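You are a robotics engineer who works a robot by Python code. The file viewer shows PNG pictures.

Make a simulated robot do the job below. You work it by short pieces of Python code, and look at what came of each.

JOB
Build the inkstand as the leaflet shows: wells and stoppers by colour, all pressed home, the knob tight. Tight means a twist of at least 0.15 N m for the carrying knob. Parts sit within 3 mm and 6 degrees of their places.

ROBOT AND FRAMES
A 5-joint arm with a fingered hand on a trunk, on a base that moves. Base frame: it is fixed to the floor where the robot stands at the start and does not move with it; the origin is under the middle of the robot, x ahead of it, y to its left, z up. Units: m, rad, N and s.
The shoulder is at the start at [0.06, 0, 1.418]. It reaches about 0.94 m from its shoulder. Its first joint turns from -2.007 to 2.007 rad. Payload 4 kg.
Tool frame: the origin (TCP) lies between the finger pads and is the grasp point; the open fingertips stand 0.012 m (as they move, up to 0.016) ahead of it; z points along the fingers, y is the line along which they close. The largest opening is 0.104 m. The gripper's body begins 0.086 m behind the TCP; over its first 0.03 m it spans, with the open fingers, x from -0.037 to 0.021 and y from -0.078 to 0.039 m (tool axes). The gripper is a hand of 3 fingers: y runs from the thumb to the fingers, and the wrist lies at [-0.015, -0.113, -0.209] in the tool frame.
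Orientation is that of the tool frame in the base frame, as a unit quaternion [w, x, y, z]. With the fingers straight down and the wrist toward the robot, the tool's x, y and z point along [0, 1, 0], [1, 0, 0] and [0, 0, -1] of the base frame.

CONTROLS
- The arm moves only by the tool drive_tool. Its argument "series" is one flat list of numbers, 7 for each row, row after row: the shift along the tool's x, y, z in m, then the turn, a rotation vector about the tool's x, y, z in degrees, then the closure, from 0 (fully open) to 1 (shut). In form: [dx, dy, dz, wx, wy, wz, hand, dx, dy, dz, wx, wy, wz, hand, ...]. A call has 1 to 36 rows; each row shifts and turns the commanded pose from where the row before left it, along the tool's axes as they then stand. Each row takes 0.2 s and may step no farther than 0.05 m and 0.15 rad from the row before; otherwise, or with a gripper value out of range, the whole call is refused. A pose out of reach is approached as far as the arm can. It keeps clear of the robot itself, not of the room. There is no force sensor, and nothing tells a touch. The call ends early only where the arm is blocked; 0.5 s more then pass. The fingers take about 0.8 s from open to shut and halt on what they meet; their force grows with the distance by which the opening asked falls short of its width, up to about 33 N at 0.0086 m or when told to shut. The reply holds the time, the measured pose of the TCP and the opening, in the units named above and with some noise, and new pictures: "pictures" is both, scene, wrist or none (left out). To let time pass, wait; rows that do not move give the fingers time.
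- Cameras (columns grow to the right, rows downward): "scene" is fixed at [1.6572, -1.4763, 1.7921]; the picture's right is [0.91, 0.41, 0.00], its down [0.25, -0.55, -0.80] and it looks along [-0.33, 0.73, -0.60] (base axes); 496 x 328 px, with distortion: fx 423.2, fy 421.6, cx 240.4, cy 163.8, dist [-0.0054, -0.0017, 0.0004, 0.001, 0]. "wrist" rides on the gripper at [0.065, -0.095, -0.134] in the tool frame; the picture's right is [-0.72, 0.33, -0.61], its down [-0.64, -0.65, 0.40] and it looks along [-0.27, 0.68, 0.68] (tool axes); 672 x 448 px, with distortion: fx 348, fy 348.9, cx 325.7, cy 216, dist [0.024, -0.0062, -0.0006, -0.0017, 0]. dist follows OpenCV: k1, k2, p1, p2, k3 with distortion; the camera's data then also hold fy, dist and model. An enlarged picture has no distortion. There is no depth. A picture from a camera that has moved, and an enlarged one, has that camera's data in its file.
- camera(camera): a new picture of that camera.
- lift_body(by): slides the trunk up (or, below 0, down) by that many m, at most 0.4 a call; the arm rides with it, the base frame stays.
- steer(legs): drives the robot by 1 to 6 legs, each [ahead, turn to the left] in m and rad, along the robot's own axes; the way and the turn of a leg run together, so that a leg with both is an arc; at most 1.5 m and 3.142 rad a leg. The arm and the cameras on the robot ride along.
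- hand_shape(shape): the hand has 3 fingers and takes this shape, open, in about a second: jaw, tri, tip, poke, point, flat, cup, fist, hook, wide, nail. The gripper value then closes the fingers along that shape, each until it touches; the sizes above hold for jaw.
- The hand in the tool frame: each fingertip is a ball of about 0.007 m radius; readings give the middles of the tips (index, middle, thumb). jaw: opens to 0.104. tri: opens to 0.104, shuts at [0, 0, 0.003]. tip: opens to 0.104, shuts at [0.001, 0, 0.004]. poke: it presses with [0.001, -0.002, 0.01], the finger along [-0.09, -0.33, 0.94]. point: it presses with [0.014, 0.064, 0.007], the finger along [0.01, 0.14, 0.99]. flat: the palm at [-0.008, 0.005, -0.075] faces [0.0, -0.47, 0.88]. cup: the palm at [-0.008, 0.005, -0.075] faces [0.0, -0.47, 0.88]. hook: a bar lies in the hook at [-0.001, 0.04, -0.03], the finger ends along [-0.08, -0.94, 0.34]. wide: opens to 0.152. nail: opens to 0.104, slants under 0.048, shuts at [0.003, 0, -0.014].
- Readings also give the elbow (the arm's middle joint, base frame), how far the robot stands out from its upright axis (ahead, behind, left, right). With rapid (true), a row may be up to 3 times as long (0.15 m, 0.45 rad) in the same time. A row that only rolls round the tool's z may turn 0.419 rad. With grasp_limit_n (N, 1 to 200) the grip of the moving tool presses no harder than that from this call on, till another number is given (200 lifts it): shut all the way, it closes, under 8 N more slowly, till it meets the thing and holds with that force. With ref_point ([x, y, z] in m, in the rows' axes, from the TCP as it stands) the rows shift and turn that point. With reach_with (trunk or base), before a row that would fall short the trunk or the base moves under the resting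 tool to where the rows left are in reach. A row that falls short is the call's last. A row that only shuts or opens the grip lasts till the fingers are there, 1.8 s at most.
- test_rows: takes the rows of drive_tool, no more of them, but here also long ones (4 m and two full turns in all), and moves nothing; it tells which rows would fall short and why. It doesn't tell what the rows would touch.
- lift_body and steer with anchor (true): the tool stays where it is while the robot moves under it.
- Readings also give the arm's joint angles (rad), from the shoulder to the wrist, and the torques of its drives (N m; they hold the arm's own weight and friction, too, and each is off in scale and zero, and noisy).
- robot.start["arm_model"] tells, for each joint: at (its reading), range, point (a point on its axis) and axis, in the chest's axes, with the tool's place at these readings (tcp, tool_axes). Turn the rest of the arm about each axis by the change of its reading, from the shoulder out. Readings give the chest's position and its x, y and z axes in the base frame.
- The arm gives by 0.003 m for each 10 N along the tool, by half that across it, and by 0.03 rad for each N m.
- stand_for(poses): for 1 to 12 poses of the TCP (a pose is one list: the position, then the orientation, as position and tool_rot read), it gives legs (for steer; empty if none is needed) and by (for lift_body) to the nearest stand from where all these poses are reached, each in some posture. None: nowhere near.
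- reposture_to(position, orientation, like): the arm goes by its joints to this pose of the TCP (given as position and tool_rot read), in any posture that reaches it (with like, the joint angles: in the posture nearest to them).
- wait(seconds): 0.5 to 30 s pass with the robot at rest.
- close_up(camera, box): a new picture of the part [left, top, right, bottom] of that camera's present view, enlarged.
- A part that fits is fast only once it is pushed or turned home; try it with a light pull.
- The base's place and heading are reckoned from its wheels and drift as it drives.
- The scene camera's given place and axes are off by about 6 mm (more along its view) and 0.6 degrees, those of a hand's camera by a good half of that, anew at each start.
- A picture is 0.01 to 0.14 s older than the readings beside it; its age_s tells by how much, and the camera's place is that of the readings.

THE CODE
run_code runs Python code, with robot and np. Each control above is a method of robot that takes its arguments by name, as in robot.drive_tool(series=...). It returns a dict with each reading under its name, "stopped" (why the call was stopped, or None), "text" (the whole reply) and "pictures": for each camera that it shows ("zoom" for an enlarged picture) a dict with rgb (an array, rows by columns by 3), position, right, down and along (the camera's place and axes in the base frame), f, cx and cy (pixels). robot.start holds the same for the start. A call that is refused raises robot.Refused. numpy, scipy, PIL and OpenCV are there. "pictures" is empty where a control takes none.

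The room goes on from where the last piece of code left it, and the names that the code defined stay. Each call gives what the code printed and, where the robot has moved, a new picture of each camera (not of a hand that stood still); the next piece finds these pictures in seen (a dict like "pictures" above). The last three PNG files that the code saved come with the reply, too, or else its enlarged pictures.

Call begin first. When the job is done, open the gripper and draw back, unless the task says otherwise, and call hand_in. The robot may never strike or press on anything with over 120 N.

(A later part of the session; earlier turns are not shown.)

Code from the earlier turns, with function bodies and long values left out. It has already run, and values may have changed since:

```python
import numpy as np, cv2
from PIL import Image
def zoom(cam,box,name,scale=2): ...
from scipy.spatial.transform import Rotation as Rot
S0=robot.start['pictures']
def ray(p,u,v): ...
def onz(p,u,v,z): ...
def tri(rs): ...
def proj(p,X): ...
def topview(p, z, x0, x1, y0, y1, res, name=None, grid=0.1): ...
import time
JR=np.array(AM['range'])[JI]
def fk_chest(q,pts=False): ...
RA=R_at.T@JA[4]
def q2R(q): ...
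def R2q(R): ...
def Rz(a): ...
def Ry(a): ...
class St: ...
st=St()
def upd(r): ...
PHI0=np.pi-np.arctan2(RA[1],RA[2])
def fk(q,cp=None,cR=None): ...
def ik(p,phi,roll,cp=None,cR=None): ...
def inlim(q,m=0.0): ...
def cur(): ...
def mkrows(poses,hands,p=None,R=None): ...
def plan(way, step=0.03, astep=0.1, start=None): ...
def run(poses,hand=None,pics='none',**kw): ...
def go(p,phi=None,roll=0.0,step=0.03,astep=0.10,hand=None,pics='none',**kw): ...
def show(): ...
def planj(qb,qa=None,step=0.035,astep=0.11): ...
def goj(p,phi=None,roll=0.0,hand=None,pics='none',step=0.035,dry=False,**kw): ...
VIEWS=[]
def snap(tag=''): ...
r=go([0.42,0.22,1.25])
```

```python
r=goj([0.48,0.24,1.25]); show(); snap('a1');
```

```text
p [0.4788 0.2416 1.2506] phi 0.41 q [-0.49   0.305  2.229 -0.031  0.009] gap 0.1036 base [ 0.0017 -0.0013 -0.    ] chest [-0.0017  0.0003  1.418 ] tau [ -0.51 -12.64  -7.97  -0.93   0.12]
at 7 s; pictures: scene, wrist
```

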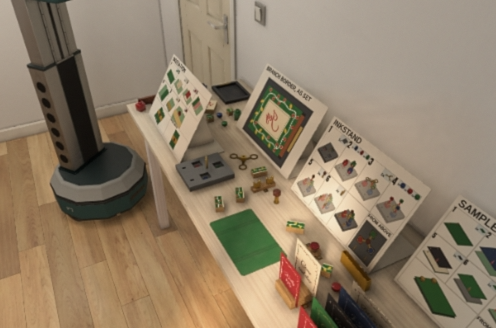

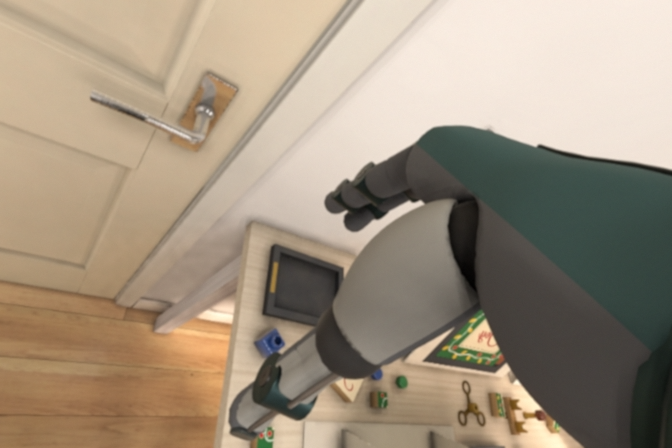

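```python
import os
os.makedirs('v',exist_ok=True)
def sheet(ps,name,cols=2):
    ims=[p['rgb'] for p in ps]
    while len(ims)%cols: ims.append(np.zeros_like(ims[0]))
    Image.fromarray(np.vstack([np.hstack(ims[i:i+cols]) for i in range(0,len(ims),cols)])).save(name)
out=[]
for p,dph,ro in [([0.58,0.08,1.22],15,0),([0.68,-0.05,1.22],25,0),([0.62,-0.25,1.22],20,0),([0.55,-0.05,1.25],0,0)]:
    P=goj(p,PHI0+np.radians(dph),ro,dry=True); print(P[:,2].min())
    goj(p,PHI0+np.radians(dph),ro); robot.wait(seconds=0.5); show(); out.append(snap('a'))
sheet(out,'a.png')
```

```text
1.220000421814266
p [0.5816 0.0785 1.2222] phi 14.79 q [-0.12   0.532  1.876  0.346 -0.003] gap 0.1036 base [ 0.0017 -0.0013 -0.    ] chest [-0.0017  0.0004  1.418 ] tau [  0.75 -16.91  -8.68  -0.54   0.04]
1.2200002331063429
p [ 0.6792 -0.0493  1.2199] phi 24.88 q [ 0.105  0.869  1.244  0.817 -0.003] gap 0.1036 base [ 0.0017 -0.0013 -0.    ] chest [-0.0003  0.0013  1.4191] tau [  0.56 -22.84  -8.98  -0.49  -0.06]
1.2200003012027067
p [ 0.6193 -0.2526  1.2193] phi 19.84 q [0.447 0.791 1.405 0.646 0.002] gap 0.1036 base [ 0.0017 -0.0013 -0.    ] chest [ 0.0003 -0.0007  1.4186] tau [  0.68 -20.71  -9.78  -0.51   0.  ]
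1.2229754923492866
p [ 0.5519 -0.0497  1.2509] phi 0.01 q [ 0.131  0.325  2.197 -0.026  0.003] gap 0.1036 base [ 0.0017 -0.0013 -0.    ] chest [-0.0004  0.0001  1.4184] tau [ -0.97 -12.99  -8.42  -0.88   0.09]
at 17 s; pictures: scene, wrist, a.png
```

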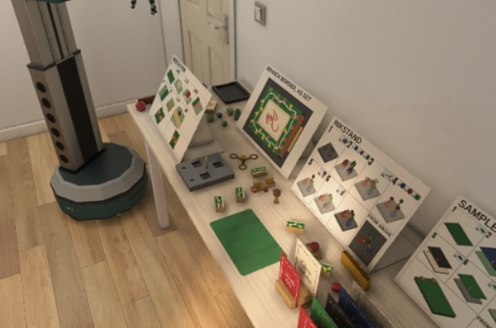

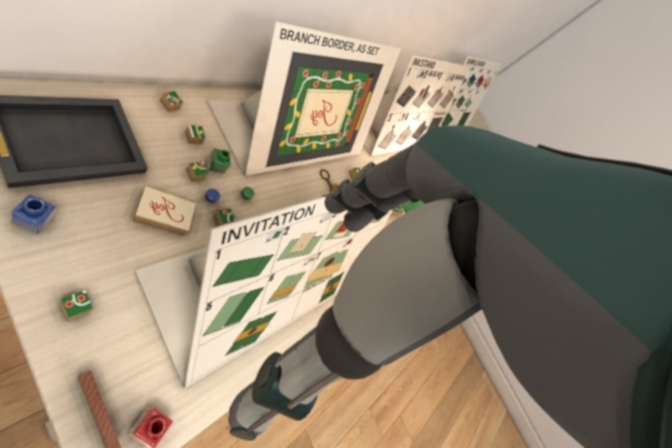

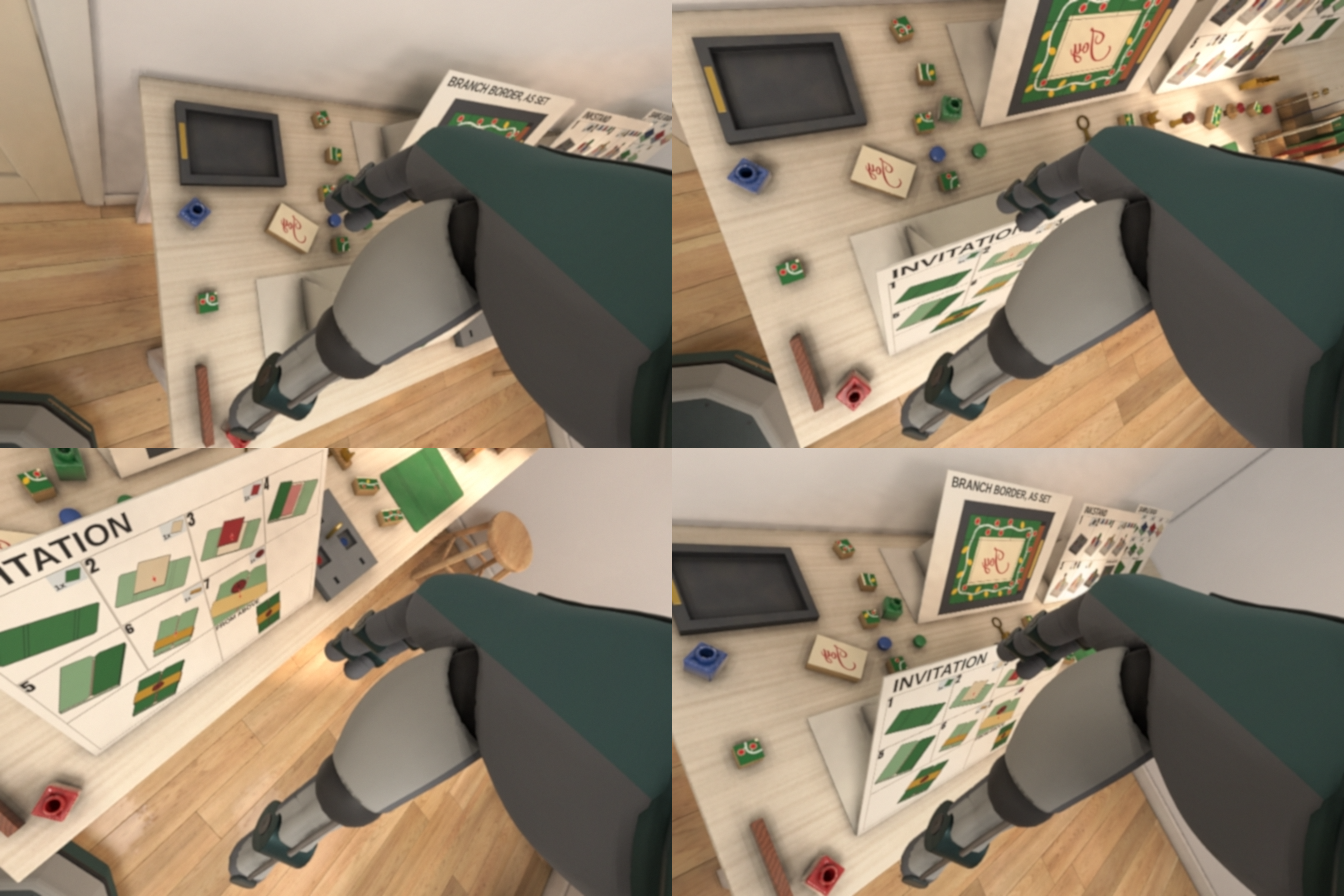

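```python
V=out; SC=S0['scene']
def T(*obs):
    x,e=tri([ray(p,u,v) for p,u,v in obs]); return x,np.round(e,4)
print('inv TL',T((V[1],878-672,273),(V[3],211,228),(SC,174,54)))
print('inv BL',T((V[1],890-672,353),(V[3],185,386),(V[2],97,752-448)))
print('inv TR',T((V[2],327,452-448),(SC,212.5,94.5)))
print('branch TL',T((V[0],450,70),(V[3],275,22),(SC,267,65)))
print('branch TR',T((V[0],575,97),(V[3],401,48),(SC,327,104)))
print('branch BL',T((V[1],980-672,125),(V[3],246,175)))
print('red',T((V[1],852-672,393),(V[2],52,802-448),(V[3],153,428)))
print('blue',T((V[0],197,208),(V[1],750-672,172),(V[3],34,205)))
print('green',T((V[1],954-672,104),(V[3],221,154)))
print('bstop',T((V[1],937-672,153),(V[3],212,194),(V[0],335,221)))
print('gstop',T((V[1],979-672,150),(V[3],247,192)))
print('corner',T((V[0],140,76),(VIEWS[1],252,222)))
```

```text
inv TL (array([ 0.663 , -0.0146,  1.0686]), array([0.0074, 0.0053, 0.0117]))
inv BL (array([ 0.5683, -0.1365,  0.7995]), array([0.0011, 0.0009, 0.0015]))
inv TR (array([ 0.9793, -0.2785,  1.0571]), array([0.0223, 0.0223]))
branch TL (array([1.0736, 0.0608, 1.0612]), array([0.0031, 0.0034, 0.0051]))
branch TR (array([ 1.392 , -0.1947,  1.0744]), array([0.0029, 0.0087, 0.0107]))
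branch BL (array([ 0.978 , -0.0598,  0.7976]), array([0.0012, 0.0012]))
red (array([ 0.5075, -0.1111,  0.8339]), array([0.0008, 0.0028, 0.002 ]))
blue (array([0.6898, 0.1622, 0.8327]), array([0.0001, 0.0018, 0.0017]))
green (array([0.9635, 0.0039, 0.8232]), array([0.0024, 0.0024]))
bstop (array([ 0.8721, -0.0222,  0.8183]), array([0.0018, 0.0017, 0.0027]))
gstop (array([ 0.9307, -0.0791,  0.8097]), array([0.001, 0.001]))
corner (array([0.7893, 0.3784, 0.7954]), array([0.0015, 0.0015]))
at 17 s; pictures: none, as the robot has not moved
```

```python
TC=np.array([0.4186,-0.0885]); TA=np.arctan2(-0.622,0.783); ZT=0.798
def to_uv(P):
    P=np.atleast_2d(P).astype(float).copy(); d=P[:,:2]-TC; c,s=np.cos(TA),np.sin(TA)
    P[:,0]=c*d[:,0]+s*d[:,1]; P[:,1]=-s*d[:,0]+c*d[:,1]; return P
def from_uv(P):
    P=np.atleast_2d(P).astype(float).copy(); c,s=np.cos(TA),np.sin(TA); d=P[:,:2].copy()
    P[:,0]=TC[0]+c*d[:,0]-s*d[:,1]; P[:,1]=TC[1]+s*d[:,0]+c*d[:,1]; return P
CAM=np.array([0.065,-0.095,-0.134]); WR=np.array([-0.0151,-0.1134,-0.2091])
HS=[(CAM,0.035),(WR,0.06),(WR+RA*0.05,0.05),(np.array([-0.008,-0.04,-0.115]),0.045),(np.array([-0.008,0.0,-0.09]),0.035),(np.array([-0.003,0.04,-0.06]),0.028),(np.array([0,-0.035,-0.06]),0.022)]
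LEAF=[(0.145,0.557,0.055,0.21),(0.42,0.83,0.37,0.525),(0.87,1.28,0.37,0.525),(1.33,1.75,0.37,0.525)]
def leafdist(Puv):
    D=[]
    for u0,u1,v0,v1 in LEAF:
        a=np.array([v0,ZT]);b=np.array([v1,ZT+0.272]);d=b-a
        t=np.clip(((Puv[:,1:]-a)@d)/(d@d),0,1); e=np.linalg.norm(Puv[:,1:]-(a+t[:,None]*d),axis=1)
        du=np.maximum(0,np.maximum(u0-Puv[:,0],Puv[:,0]-u1)); D.append(np.hypot(e,du))
    return np.min(D,0)
def clear(p,R,gap=None):
    g=(st.gap if gap is None else gap)/2+0.007
    S=HS+[(np.array([0.007,g,0.003]),0.009),(np.array([-0.011,g,0.003]),0.009),(np.array([0,-g,0.003]),0.009),(np.array([-0.002,g+0.003,-0.03]),0.02),(np.array([0,-g,-0.03]),0.012)]
    P=to_uv(np.array([p+R@c for c,_ in S])); rad=np.array([r for _,r in S])
    return float(np.min(leafdist(P)-rad)), float(np.min(P[:,2]-rad)-ZT)
def pathclear(ps): 
    c=np.array([clear(*a) for a in ps]); return c.min(0)
VIEWS_cal=list(VIEWS)
cands=[([0.55,-0.12,1.2],10,0.5),([0.50,-0.22,1.17],15,1.0),([0.55,-0.25,1.18],30,1.5),([0.6,-0.2,1.2],37,2.2),([0.5,-0.25,1.15],20,0.3),([0.52,-0.28,1.12],10,-0.5),([0.55,-0.25,1.15],25,-1.0),([0.6,-0.2,1.2],37,-1.7),([0.58,-0.02,1.2],37,-0.8),([0.58,0.05,1.2],30,0.8)]
qa=st.q
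for p,dph,ro in cands:
    q=ik(p,PHI0+np.radians(dph),ro); ps=planj(q,qa); qa=q
    pp,R=fk(q); ax=R@np.array([0.09,0.515,0.985]); c=pp+R@CAM
    print(inlim(q),pathclear(ps),to_uv(c+ax*(0.85-c[2])/ax[2]))
```

```text
True [0.1707 0.3749] [[0.2155 0.2406 0.85  ]]
True [0.1916 0.3336] [[0.3069 0.0981 0.85  ]]
True [0.2417 0.3304] [[0.3328 0.0603 0.85  ]]
True [0.205  0.3374] [[0.3397 0.0647 0.85  ]]
True [0.2038 0.3185] [[0.2027 0.0489 0.85  ]]
True [0.2357 0.2958] [[ 0.2125 -0.0283  0.85  ]]
True [0.1833 0.2957] [[ 0.1444 -0.0624  0.85  ]]
True [0.1508 0.3141] [[ 0.1573 -0.0969  0.85  ]]
True [0.0918 0.3552] [[-0.0314  0.0859  0.85  ]]
True [0.0946 0.3552] [[0.0036 0.3519 0.85  ]]
at 17 s; pictures: none, as the robot has not moved
```

```python
out=[]
for p,dph,ro in cands:
    goj(p,PHI0+np.radians(dph),ro); upd(robot.wait(seconds=0.5)); out.append(snap('a')); out[-1]['tcp']=(st.p.copy(),st.R.copy())
goj([0.55,-0.1,1.2],PHI0+0.2,0); show()
sheet(out[:6],'a.png'); sheet(out[6:],'b.png')
```

```text
p [ 0.548 -0.098  1.199] phi 11.7 q [ 0.229  0.504  2.03   0.166 -0.002] gap 0.1036 base [ 0.0017 -0.0013 -0.    ] chest [-0.001  -0.0002  1.418 ] tau [  0.51 -16.21  -7.82  -0.73   0.03]
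at 46 s; pictures: scene, wrist, a.png, b.png
```

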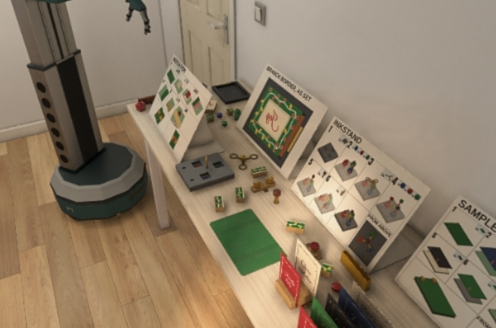

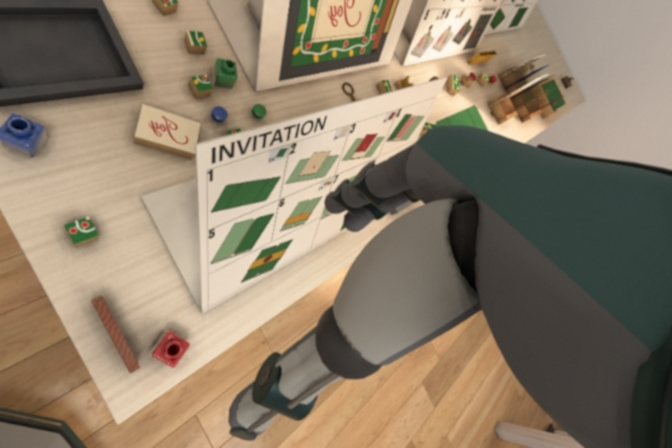

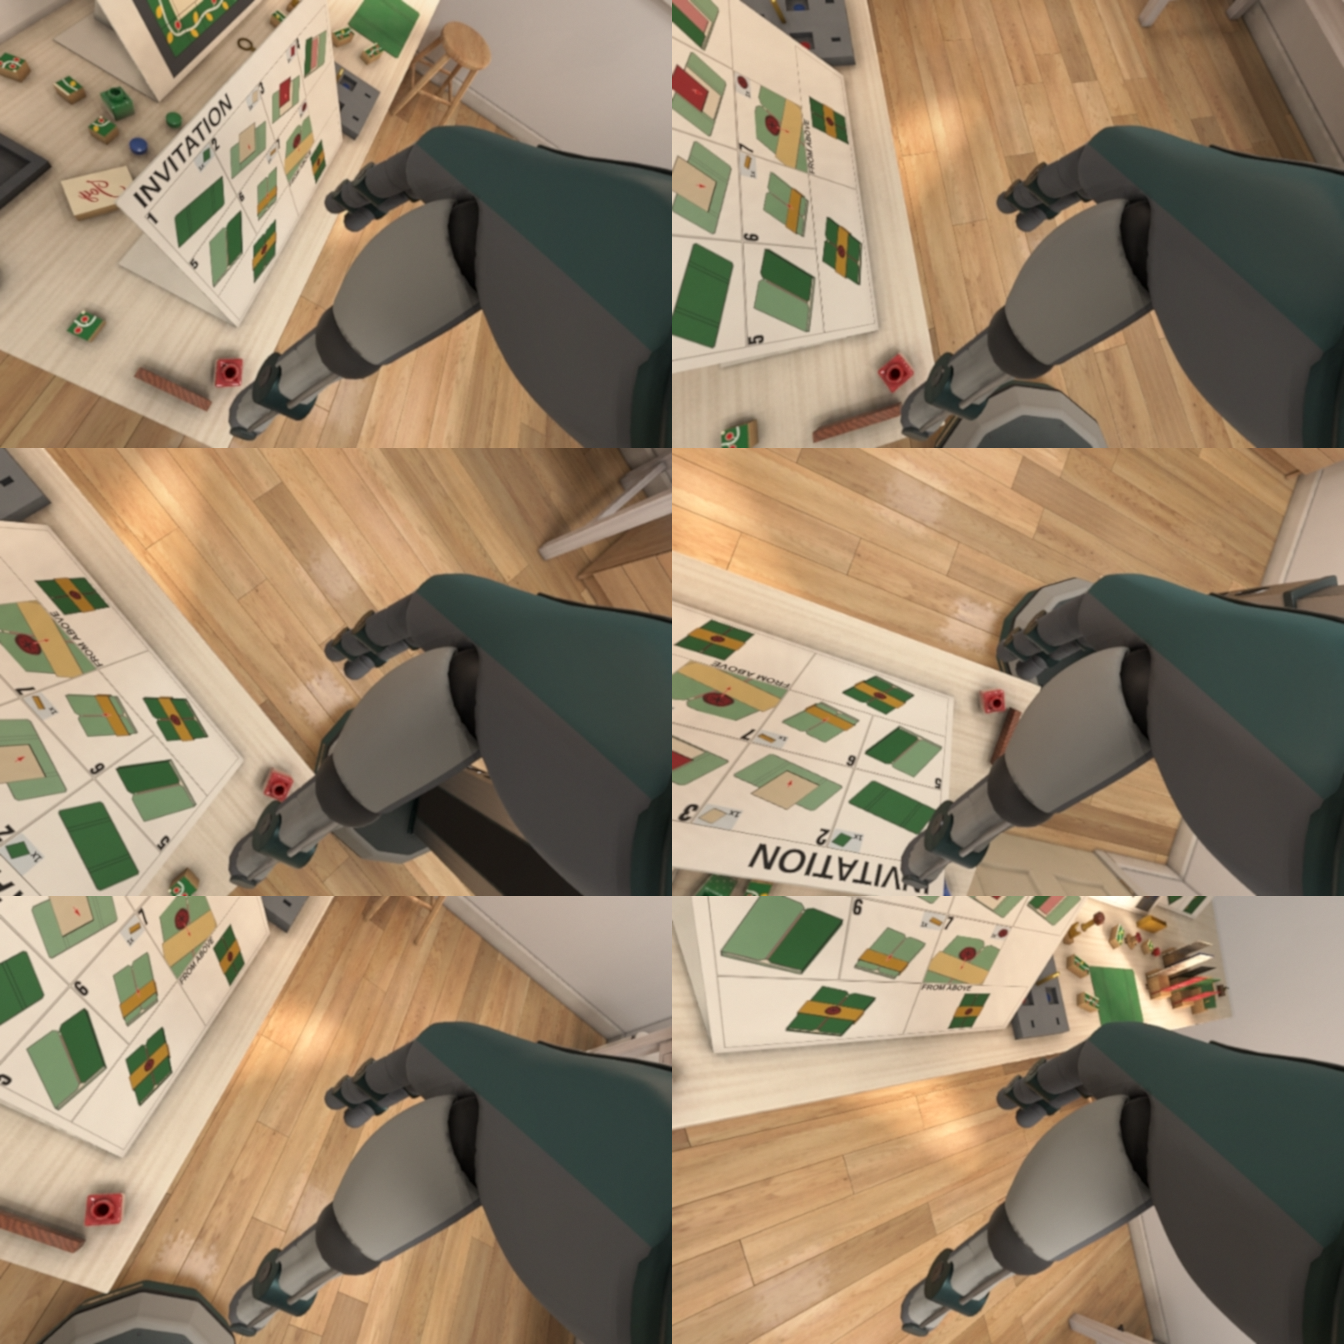

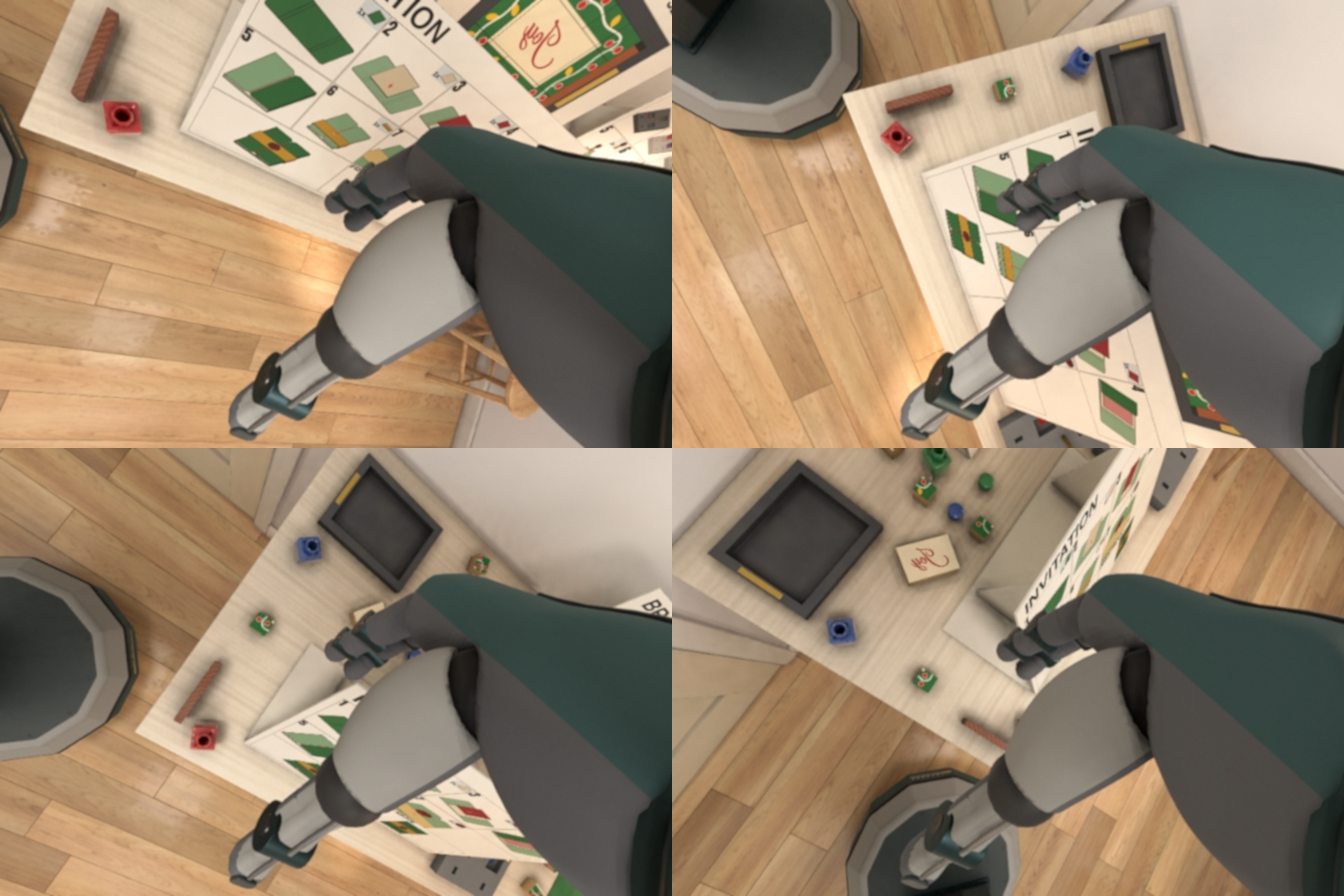

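```python
HMASK=np.ones((448,672),np.uint8)*255
cv2.fillPoly(HMASK,[np.array([(318,190),(365,155),(420,122),(490,120),(672,160),(672,448),(545,448),(478,320),(380,380),(320,405),(250,448),(222,440),(224,395),(262,348),(310,325),(335,250),(318,215)])],0)
def rectify(p,O,A,B,W,H,res,mask=None):
    ii,jj=np.meshgrid(np.arange(W),np.arange(H)); P=O+ii[...,None]*res*A+jj[...,None]*res*B
    C=(P.reshape(-1,3)-np.array(p['position']))@np.array([p['right'],p['down'],p['along']]).T
    x=C[:,0]/C[:,2];y=C[:,1]/C[:,2]
    d=np.array(p.get('dist',[0,0,0,0,0]),float);r2=x*x+y*y
    k=1+d[0]*r2+d[1]*r2**2
    u=(x*k+2*d[2]*x*y+d[3]*(r2+2*x*x))*p['f']+p['cx'];v=(y*k+d[2]*(r2+2*y*y)+2*d[3]*x*y)*p.get('fy',p['f'])+p['cy']
    bad=(C[:,2]<=0.01)|(r2>3);u[bad]=-9;v[bad]=-9
    u=u.reshape(H,W).astype('f4');v=v.reshape(H,W).astype('f4')
    m=np.ones(p['rgb'].shape[:2],np.uint8)*255 if mask is None else mask
    return cv2.remap(p['rgb'],u,v,cv2.INTER_CUBIC),cv2.remap(m,u,v,cv2.INTER_NEAREST)
def track(views,O,A,B,W,H,res,half=16,srch=14,nmax=60,thr=0.85,masks=None):
    G=[];M=[]
    for i,p in enumerate(views):
        im,m=rectify(p,O,A,B,W,H,res,HMASK if masks is None else masks[i]); g=cv2.GaussianBlur(cv2.cvtColor(im,cv2.COLOR_RGB2GRAY).astype('f4'),(0,0),1.2)
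        G.append(g);M.append(cv2.erode(m,np.ones((2*half+9,2*half+9),np.uint8),borderValue=0))
    n=np.cross(A,B);tracks=[];used=np.ones((H,W),np.uint8)*255; b=half+srch+1
    used[:b]=0;used[-b:]=0;used[:,:b]=0;used[:,-b:]=0
    cen=O+A*W*res/2+B*H*res/2
    qual=[abs(n@(cen-p['position']))/np.linalg.norm(cen-p['position'])**2*p['f'] for p in views]
    for r in np.argsort(qual)[::-1]:
        pts=cv2.goodFeaturesToTrack(G[r],nmax,0.03,half,mask=M[r]&used,blockSize=11)
        if pts is None: continue
        for x,y in pts[:,0].astype(int):
            tp=G[r][y-half:y+half+1,x-half:x+half+1]; obs=[]
            for i,p in enumerate(views):
                if not M[i][y,x]: continue
                X=O+x*res*A+y*res*B; dv=X-p['position']
                if abs(n@dv)/np.linalg.norm(dv)<0.3: continue
                c=cv2.matchTemplate(G[i][y-half-srch:y+half+srch+1,x-half-srch:x+half+srch+1],tp,cv2.TM_CCOEFF_NORMED)
                _,mx,_,(a,b_)=cv2.minMaxLoc(c)
                if mx<thr or a in(0,2*srch) or b_ in (0,2*srch): continue
                w=c[b_-1:b_+2,a-1:a+2]; g=np.array([w[1,2]-w[1,0],w[2,1]-w[0,1]])/2
                Hs=np.array([[w[1,2]-2*w[1,1]+w[1,0],(w[2,2]-w[2,0]-w[0,2]+w[0,0])/4],[0,w[2,1]-2*w[1,1]+w[0,1]]]);Hs[1,0]=Hs[0,1]
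                ev=np.linalg.eigvalsh(-Hs)
                if ev[0]<0.12*ev[1]: continue
                d=-np.linalg.solve(Hs,g)
                obs.append((i,proj(p,O+(x+a-srch+d[0])*res*A+(y+b_-srch+d[1])*res*B)[0]))
            if len(obs)>=3: tracks.append((O+x*res*A+y*res*B,obs)); cv2.circle(used,(int(x),int(y)),half,0,-1)
    return tracks
CV=[p for p in VIEWS]
U=np.array([np.cos(TA),np.sin(TA),0]); Vv=np.array([-np.sin(TA),np.cos(TA),0])
BL=np.array([0.5683,-0.1365,0.7995]);TL=np.array([0.663,-0.0146,1.0686]); Bd=(BL-TL); Bd-=U*(U@Bd); Bd/=np.linalg.norm(Bd)
tr1=track(CV,TL-0.015*U-0.015*Bd,U,Bd,560,430,0.0008)
tr2=track(CV,np.array([1.2,0.6,0]),np.array([0,-1.,0]),np.array([-1.,0,0]),700,450,0.004,nmax=40,thr=0.88)
tr3=track(CV,from_uv([-0.02,0.62,0.815])[0],U,-Vv,420,520,0.0012,nmax=20)
print(len(tr1),len(tr2),len(tr3),[sum(len(o) for _,o in t) for t in (tr1,tr2,tr3)])
Image.fromarray(np.hstack([rectify(CV[i],TL-0.015*U-0.015*Bd,U,Bd,560,430,0.0008)[0] for i in (0,4)])).save('a.png')
```

```text
138 32 98 [924, 134, 470]
at 46 s; pictures: a.png
```

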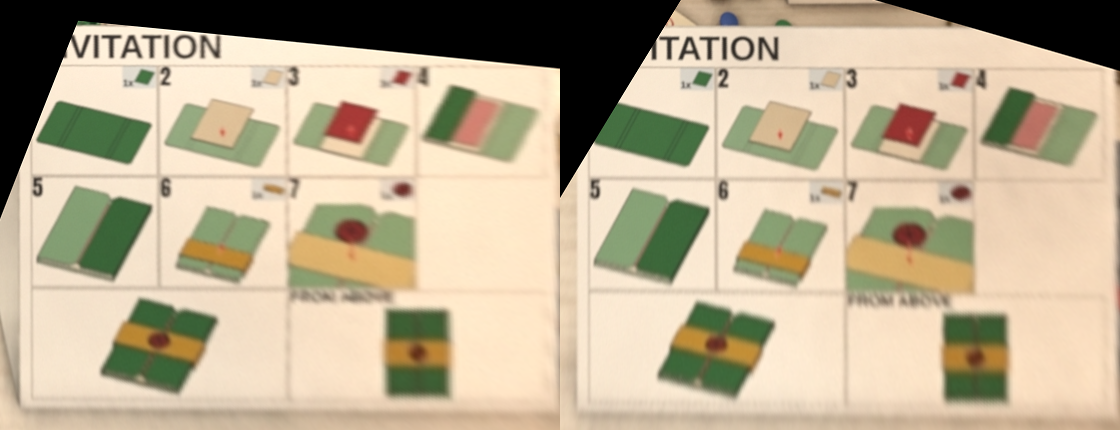

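```python
from scipy.sparse import lil_matrix
def camR(p):
    M=np.array([p['right'],p['down'],p['along']]).T; a,_,b=np.linalg.svd(M); return a@b
def undist(p,uv):
    K=np.array([[p['f'],0,p['cx']],[0,p.get('fy',p['f']),p['cy']],[0,0,1.]])
    return cv2.undistortPoints(np.array(uv,float).reshape(-1,1,2),K,np.array(p.get('dist',[0]*5),float))[:,0]
def BA(views,tracks,sp=0.0004,sr=0.0012,spx=0.3):
    nv=len(views);nt=len(tracks)
    vi=np.array([i for _,o in tracks for i,_ in o]);ti=np.array([k for k,(_,o) in enumerate(tracks) for _ in o])
    xy=np.array([undist(views[i],uv)[0] for _,o in tracks for i,uv in o])
    Rs=np.array([camR(p) for p in views]);Ps=np.array([p['position'] for p in views]);F=np.array([p['f'] for p in views])
    def f(x):
        he=x[:6];dv=x[6:6+6*nv].reshape(nv,6);X=x[6+6*nv:].reshape(nt,3)
        R=Rs@Rot.from_rotvec(he[3:]).as_matrix()@Rot.from_rotvec(dv[:,3:]).as_matrix();P=Ps+Rs@he[:3]+dv[:,:3]
        C=np.einsum('nji,nj->ni',R[vi],X[ti]-P[vi]); e=(C[:,:2]/C[:,2:]-xy)*348/spx
        e=e/(1+(e**2).sum(1,keepdims=True)/4)**0.35
        return np.r_[e.ravel(),(dv/np.r_[[sp]*3,[sr]*3]).ravel(),he/np.r_[[0.004]*3,[0.007]*3]]
    x0=np.r_[np.zeros(6+6*nv),np.array([t[0] for t in tracks]).ravel()]
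    x=x0.copy();lam=1e-3
    no=len(vi)
    Sp=lil_matrix((2*no+6*nv+6,len(x0)))
    for k in range(no):
        Sp[2*k:2*k+2,:6]=1;Sp[2*k:2*k+2,6+6*vi[k]:12+6*vi[k]]=1;Sp[2*k:2*k+2,6+6*nv+3*ti[k]:9+6*nv+3*ti[k]]=1
    for k in range(6*nv): Sp[2*no+k,6+k]=1
    for k in range(6): Sp[2*no+6*nv+k,k]=1
    from scipy.optimize._numdiff import approx_derivative,group_columns
    Sp=Sp.tocsr();g=group_columns(Sp);r=f(x)
    for it in range(60):
        J=approx_derivative(f,x,abs_step=1e-7,sparsity=(Sp,g));Hh=(J.T@J).toarray();gr=J.T@r
        while True:
            dx=-np.linalg.solve(Hh+lam*np.diag(np.diag(Hh))+1e-6*np.eye(len(x)),gr);rn=f(x+dx)
            if rn@rn<r@r or lam>1e5: break
            lam*=10
        done=r@r-rn@rn<1e-5*(r@r); x=x+dx;r=rn;lam=max(lam/10,1e-10)
        if done: break
    cov=np.linalg.inv(Hh+1e-6*np.eye(len(x)))
    print('it',it,'med px',np.median(np.abs(r[:2*no]))*spx,'he',x[:6],'sd',np.sqrt(np.diag(cov))[:6])
    return x[:6],x[6:6+6*nv].reshape(nv,6),x[6+6*nv:].reshape(nt,3)
t0=time.time()
HE,DV,XX=BA(CV,tr1+tr2+tr3); print(DV*1000, time.time()-t0)
print('floor z',np.percentile(XX[len(tr1):len(tr1)+len(tr2),2],[10,50,90]))
```

```text
it 49 med px 0.0596470325883555 he [ 0.0035  0.001   0.0019 -0.0006 -0.0036  0.0001] sd [0.0003 0.0002 0.0007 0.0005 0.0005 0.0009]
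[[-0.4349 -0.038   0.0702 -1.3492 -0.2309  1.4601]
 [ 0.1256 -0.069   0.0374 -0.0201  0.8795  0.6432]
 [ 0.0706  0.0492  0.4119  0.5297 -0.4616  0.6033]
 [-0.2932  0.3192 -0.6016  0.6338 -1.3042 -0.6454]
 [-0.2746 -0.2309 -0.3371 -0.6478 -1.7434  0.2608]
 [-0.0191 -0.1499  0.7342  1.0294  0.0711 -1.3606]
 [-0.189   0.5629  0.0476 -0.1453 -0.3089 -0.7742]
 [-0.347  -0.3754  0.13    0.9784  0.1534 -0.402 ]
 [ 0.4675  0.3909 -0.3455 -1.0009 -0.7387 -0.1034]
 [-0.3025 -0.2248  0.3626  0.0341 -0.667  -0.4096]
 [ 0.6744  0.0737  0.362   1.1401  2.7526 -0.1973]
 [ 0.4328  0.0454  0.2608 -0.0107  1.3381  0.785 ]
 [-0.4707  0.0439 -0.1399 -0.5926 -0.5804 -0.0224]
 [ 0.2632 -0.4467 -0.7065 -0.6496 -0.6017 -0.8433]
 [ 0.3998  0.072  -0.473   0.3675 -0.0968  0.9438]
 [-0.103  -0.0225  0.1869 -0.3152  1.4341  0.0664]] 6.820161819458008
floor z [-0.2    0.005  0.826]
at 46 s; pictures: none, as the robot has not moved
```

```python
def fix(p):
    if p.get('fixed'): return p
    R=camR(p); p=dict(p); p['position']=np.array(p['position'])+R@HE[:3]; R=R@Rot.from_rotvec(HE[3:]).as_matrix()
    p['right'],p['down'],p['along']=R.T; p['fixed']=True; return p
def snap(tag=''):
    p=fix(robot.camera(camera='wrist')['pictures']['wrist']); p['tag']=tag; p['base']=st.base.copy(); p['q']=st.q.copy(); p['tcp']=(st.p.copy(),st.R.copy()); VIEWS.append(p); return p
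def wz(X,half=56,full=None):
    # enlarged wrist picture about 3D point X
    full=fix(robot.camera(camera='wrist')['pictures']['wrist']) if full is None else full
    u,v=proj(full,X)[0]; hw=half;hh=half*2/3
    u=np.clip(u,hw,672-hw);v=np.clip(v,hh,448-hh)
    p=fix(robot.close_up(camera='wrist',box=[int(u-hw),int(v-hh),int(u+hw),int(v+hh)])['pictures']['zoom']); p['tcp']=(st.p.copy(),st.R.copy()); p['base']=st.base.copy()
    return p
def rect_uv(p,c,z,size,res,name=None,grid=0.01):
    # top view in table axes (u right, v up) about c=(u,v)
    n=int(size/res); O=from_uv([c[0]-size/2,c[1]+size/2,z])[0]
    im,_=rectify(p,O,U,-Vv,n,n,res); im=im.copy()
    if grid:
        ov=im.copy()
        for g in np.arange(np.ceil((c[0]-size/2)/grid)*grid,c[0]+size/2,grid):
            k=int(round((g-c[0]+size/2)/res)); cv2.line(ov,(k,0),(k,n),(0,255,255),1)
        for g in np.arange(np.ceil((c[1]-size/2)/grid)*grid,c[1]+size/2,grid):
            k=int(round((c[1]+size/2-g)/res)); cv2.line(ov,(0,k),(n,k),(0,255,255),1)
        im=cv2.addWeighted(ov,.25,im,.75,0)
        for g in np.arange(np.ceil((c[0]-size/2)/grid)*grid,c[0]+size/2,grid):
            k=int(round((g-c[0]+size/2)/res)); cv2.putText(im,'%d'%round(g*1000),(k+1,10),0,.33,(0,90,255),1)
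        for g in np.arange(np.ceil((c[1]-size/2)/grid)*grid,c[1]+size/2,grid):
            k=int(round((c[1]+size/2-g)/res)); cv2.putText(im,'%d'%round(g*1000),(1,k-1),0,.33,(0,90,255),1)
    if name: Image.fromarray(im).save(name)
    return im
Z={}
goj([0.70,0.02,1.17],PHI0+np.radians(22),0.3); upd(robot.wait(seconds=0.5)); f1=snap()
pts=dict(red=[0.5075,-0.111,0.83],blue=[0.69,0.162,0.83],green=[0.9635,0.004,0.83],st=[0.9,-0.05,0.82])
print({k:proj(f1,v) for k,v in pts.items()})
Z[1]={k:wz(v,56,f1) for k,v in pts.items()}
sheet(list(Z[1].values()),'a.png')
```

```text
{'red': array([[263.9629, 457.948 ]]), 'blue': array([[108.8893, 254.7305]]), 'green': array([[295.3746, 127.5314]]), 'st': array([[311.186, 177.862]])}
at 48 s; pictures: scene, wrist, a.png
```

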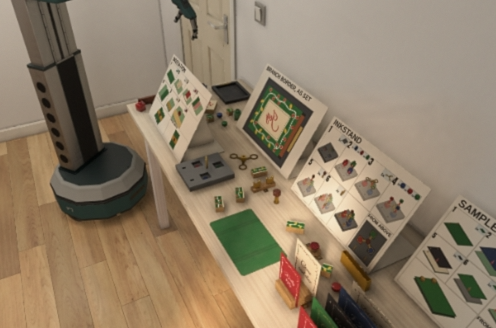

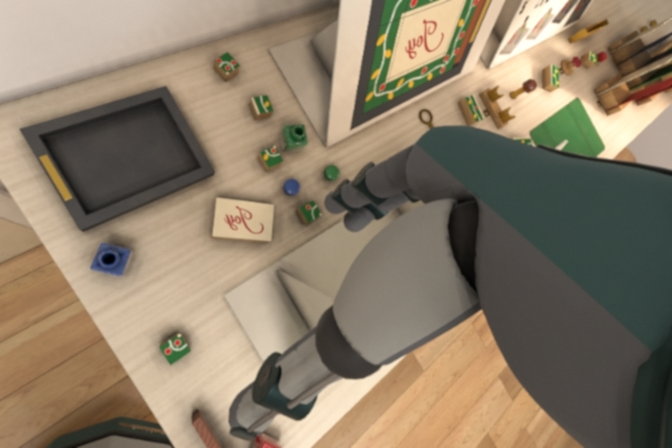

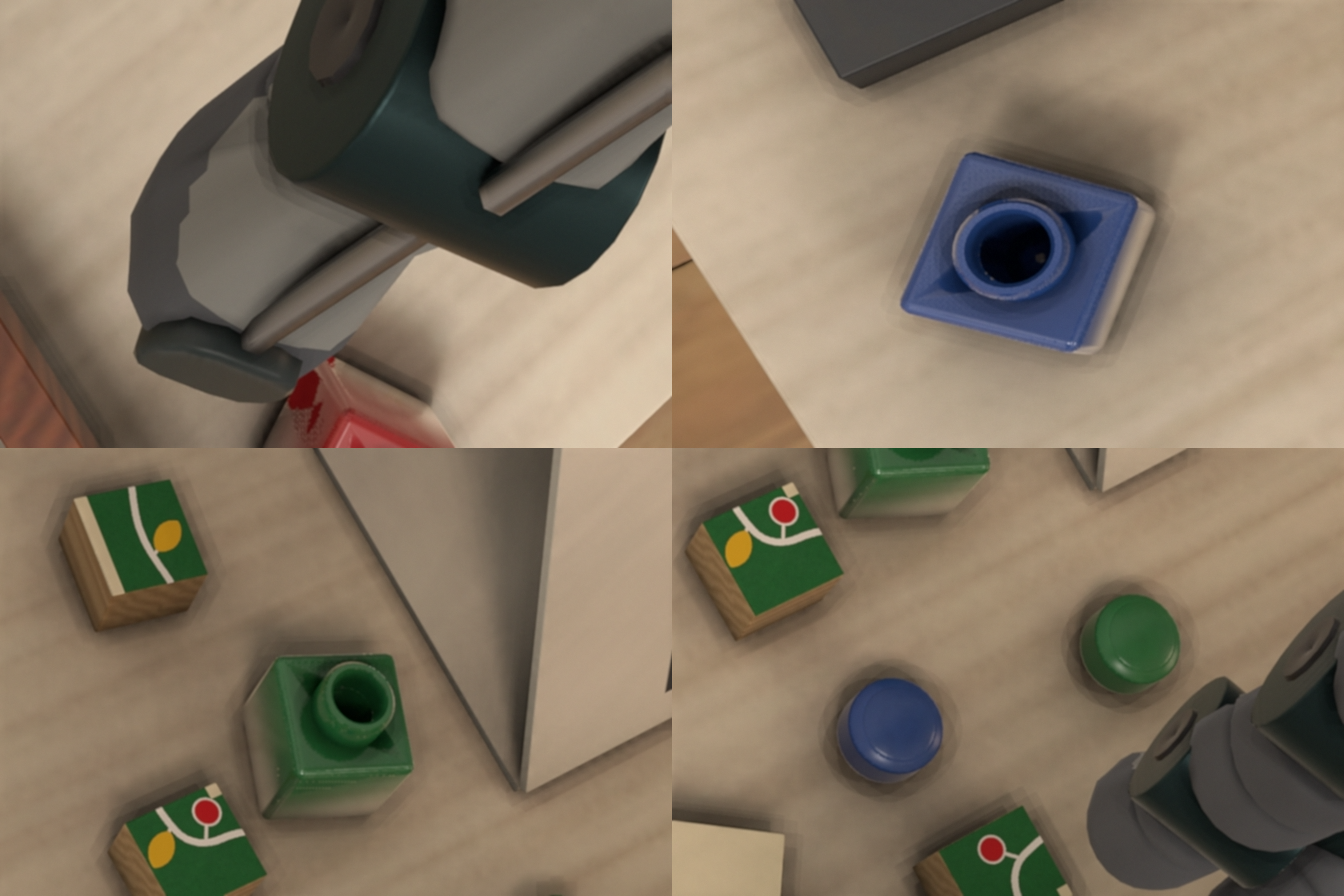

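```python
goj([0.58,0.10,1.13],PHI0+np.radians(5),0.45); upd(robot.wait(seconds=0.5)); f2=snap()
print({k:proj(f2,v) for k,v in pts.items()})
Z[2]={k:wz(v,56,f2) for k,v in pts.items() if k!='red'}
goj([0.58,-0.10,1.2],PHI0+np.radians(15),0); 
goj([0.53,-0.20,1.10],PHI0+np.radians(15),0); upd(robot.wait(seconds=0.5)); f3=snap()
Z[2]['red']=wz(pts['red'],56,f3)
sheet([Z[2][k] for k in pts],'a.png')
Image.fromarray(np.hstack([rect_uv(f1,(0.25,0.36),0.82,0.55,0.0008,grid=0.05),rect_uv(f3,(0.1,0.1),0.82,0.55,0.0008,grid=0.05)])).save('b.png')
```

```text
{'red': array([[371.3431, 468.7539]]), 'blue': array([[206.0342, 258.1683]]), 'green': array([[345.5591, 156.4459]]), 'st': array([[364.2543, 196.9686]])}
at 54 s; pictures: scene, wrist, a.png, b.png
```

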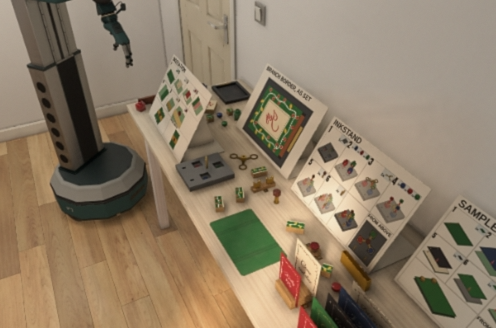

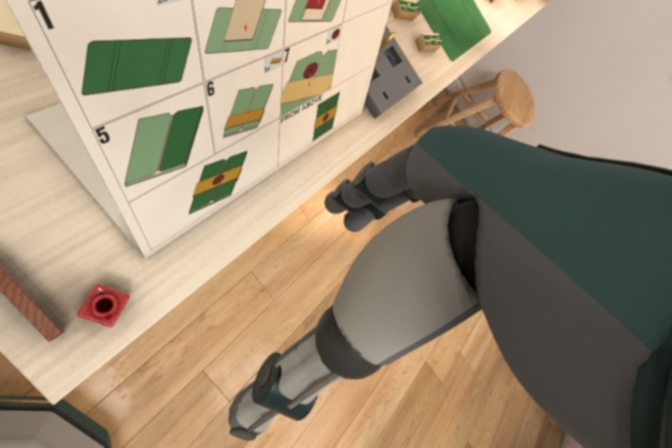

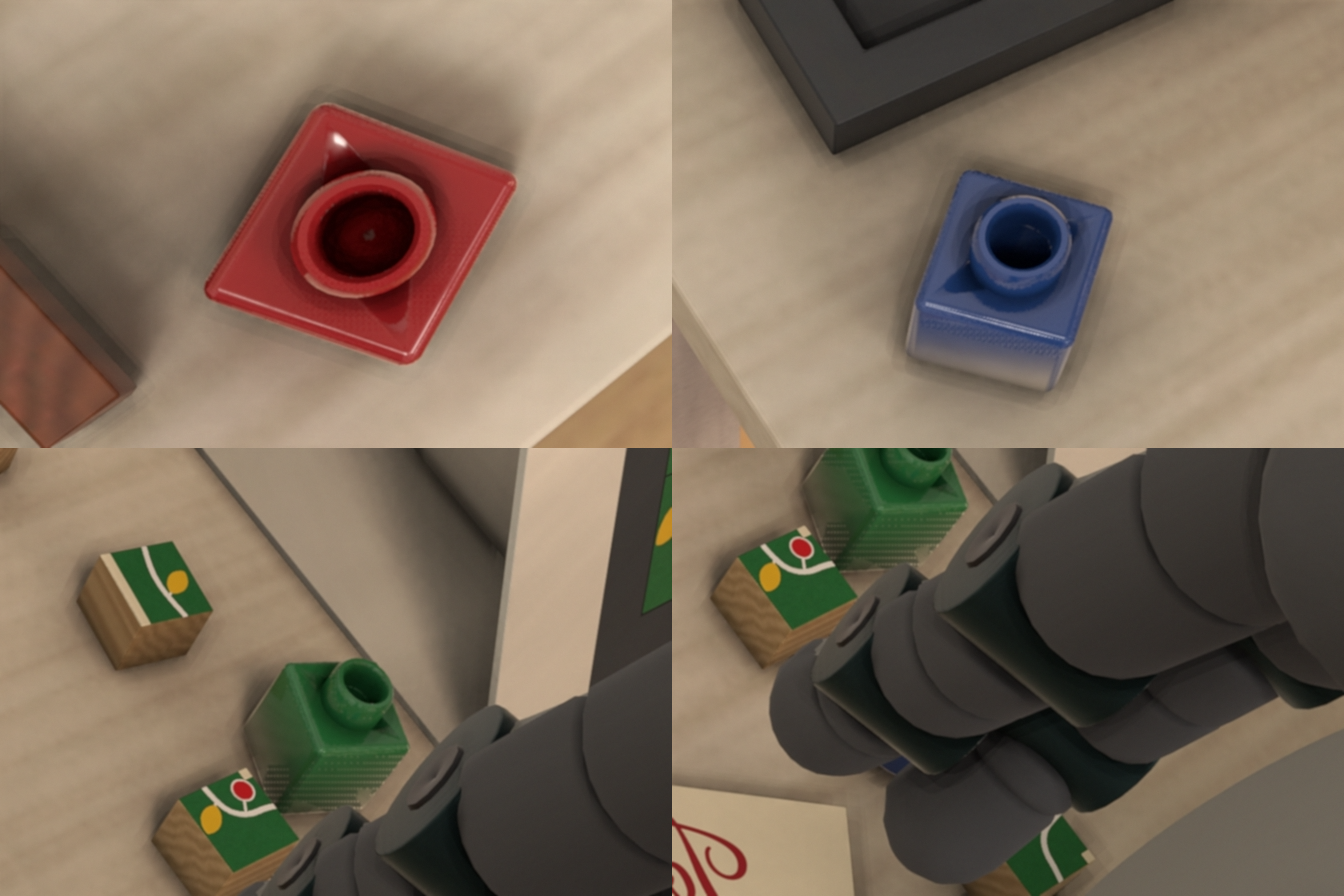

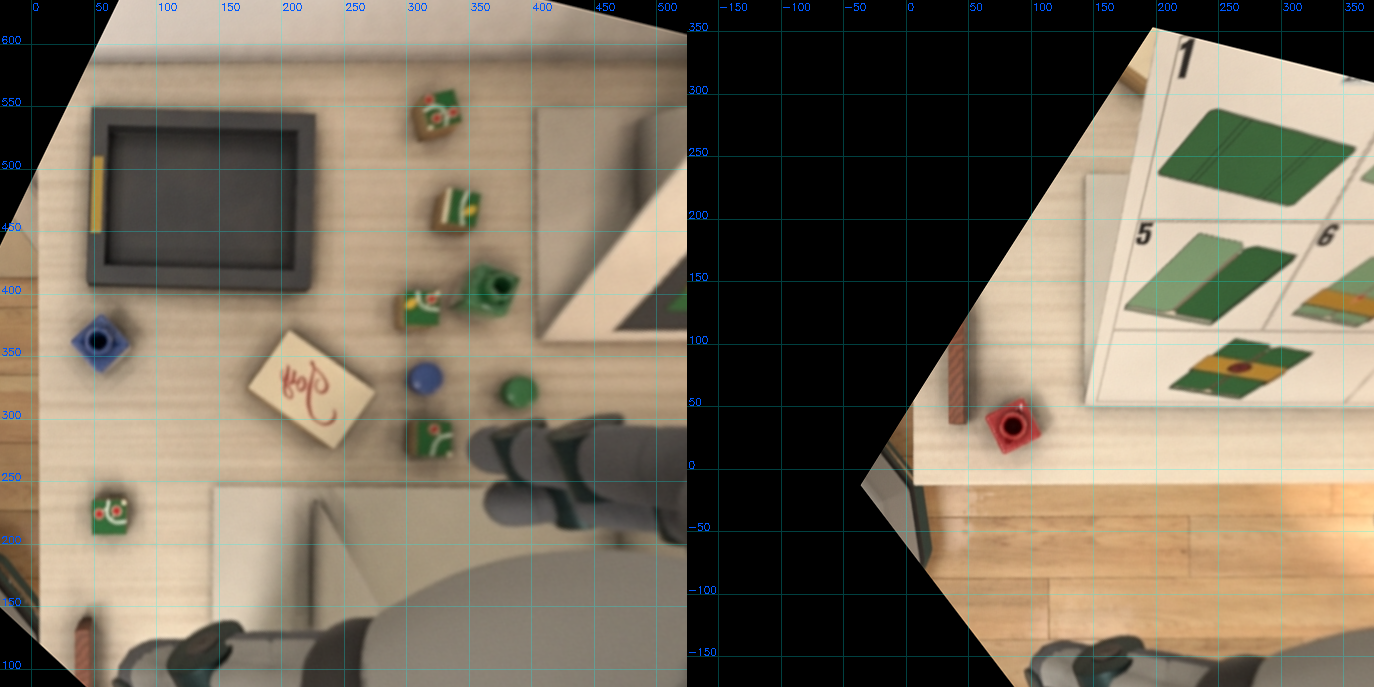

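```python
def TT(*obs):
    x,e=tri([ray(p,u%672,v%448) for p,u,v in obs]); return to_uv(x)[0],np.round(np.array(e)*1000,1)
b1,b2,g1,g2=Z[1]['blue'],Z[2]['blue'],Z[1]['green'],Z[2]['green']
for a,b in [((969,151),(963,169)),((1138,196),(1113,208)),((1077,352),(1072,347)),((900,305),(917,304)),((1008,250),(1024,233)),((1093,356),(1052,392))]: print('blue',TT((b1,*a),(b2,*b)))
for a,b in [((276,655),(287,662)),((413,773),(409,750)),((301,778),(326,753)),((358,694),(363,685)),((244,703),(244,733)),((263,819),(277,813))]: print('green',TT((g1,*a),(g2,*b)))
def sq(p,cs,z):
    P=to_uv(np.array([onz(p,u%672,v%448,z) for u,v in cs]))[:,:2]; c=P.mean(0); d=(P-c)@[1,1j]
    return c,np.degrees(np.angle(-np.sum(d**4))/4),np.abs(d).mean()*2**.5
print(sq(b1,[(969,151),(1138,196),(1077,352),(900,305)],0.835))
print(sq(g1,[(276,655),(394,653),(413,773),(301,778)],0.835))
print(sq(Z[2]['red'],[(321,100),(519,178),(412,366),(203,293)],0.835))
```

```text
blue (array([0.057 , 0.3829, 0.8258]), array([0.1, 0.1]))
blue (array([0.0793, 0.3581, 0.8282]), array([0.4, 0.4]))
blue (array([0.0546, 0.3351, 0.8285]), array([0.5, 0.5]))
blue (array([0.0326, 0.3604, 0.8279]), array([0.6, 0.6]))
blue (array([0.0553, 0.3585, 0.8435]), array([0.2, 0.2]))
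blue (array([0.0537, 0.335 , 0.7976]), array([0.8, 0.8]))
green (array([0.3574, 0.4233, 0.8276]), array([0.2, 0.2]))
green (array([0.3749, 0.3797, 0.8276]), array([0.4, 0.4]))
green (array([0.3439, 0.3904, 0.8308]), array([0.3, 0.3]))
green (array([0.3682, 0.4028, 0.8362]), array([0.2, 0.2]))
green (array([0.3617, 0.4244, 0.7861]), array([1., 1.]))
green (array([0.344 , 0.3915, 0.7957]), array([0.3, 0.3]))
(array([0.0565, 0.3585]), np.float64(41.77853389874573), np.float64(0.03272250054897069))
(array([0.3628, 0.3996]), np.float64(-21.880262505494354), np.float64(0.03309862102686618))
(array([0.086 , 0.0338]), np.float64(26.255457967093815), np.float64(0.03297219962487188))
at 54 s; pictures: none, as the robot has not moved
```

```python
def sz(X,half=41):
    u,v=proj(SCF,X)[0]; hw=half;hh=half*328/496
    u=np.clip(u,hw,496-hw);v=np.clip(v,hh,328-hh)
    return sfix(robot.close_up(camera='scene',box=[int(u-hw),int(v-hh),int(u+hw),int(v+hh)])['pictures']['zoom'])
SHE=np.zeros(6)
def sfix(p):
    if p.get('fixed'): return p
    R=camR(p); p=dict(p); p['position']=np.array(p['position'])+R@SHE[:3]; R=R@Rot.from_rotvec(SHE[3:]).as_matrix()
    p['right'],p['down'],p['along']=R.T; p['fixed']=True; return p
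SCF=sfix(SC)
def up(p,s=2): return cv2.resize(p['rgb'],None,fx=s,fy=s,interpolation=cv2.INTER_CUBIC)
def dot(im,p,X,s=2,col=(255,0,255),r=None):
    for x in np.atleast_2d(X):
        uv=(proj(p,x)[0]+0.5)*s-0.5
        if not np.all(np.abs(uv)<1e4): continue
        c=(int(round(uv[0]*16)),int(round(uv[1]*16)))
        if r is None: cv2.circle(im,c,24,col,-1,cv2.LINE_AA,4)
        else: cv2.circle(im,c,int(16*r*p['f']*s/((x-p['position'])@p['along'])),col,1,cv2.LINE_AA,4)
goj([0.50,-0.25,0.93],PHI0,0); show()
p=sz(st.p+[0,0,0.14],85); im=up(p,2)
for c,r_ in HS: dot(im,p,st.p+st.R@c,r=r_)
dot(im,p,st.p+st.tips@st.R.T)
Image.fromarray(im).save('a.png')
zoom('scene',[0,0,250,240],'b.png');
```

```text
p [ 0.501  -0.2521  0.9283] phi -0.04 q [ 0.546  1.25   1.826 -0.581 -0.003] gap 0.1036 base [ 0.0017 -0.0013 -0.    ] chest [-0.0009 -0.0004  1.418 ] tau [  0.56 -19.98  -2.46  -1.02   0.06]
at 55 s; pictures: scene, wrist, a.png, b.png
```

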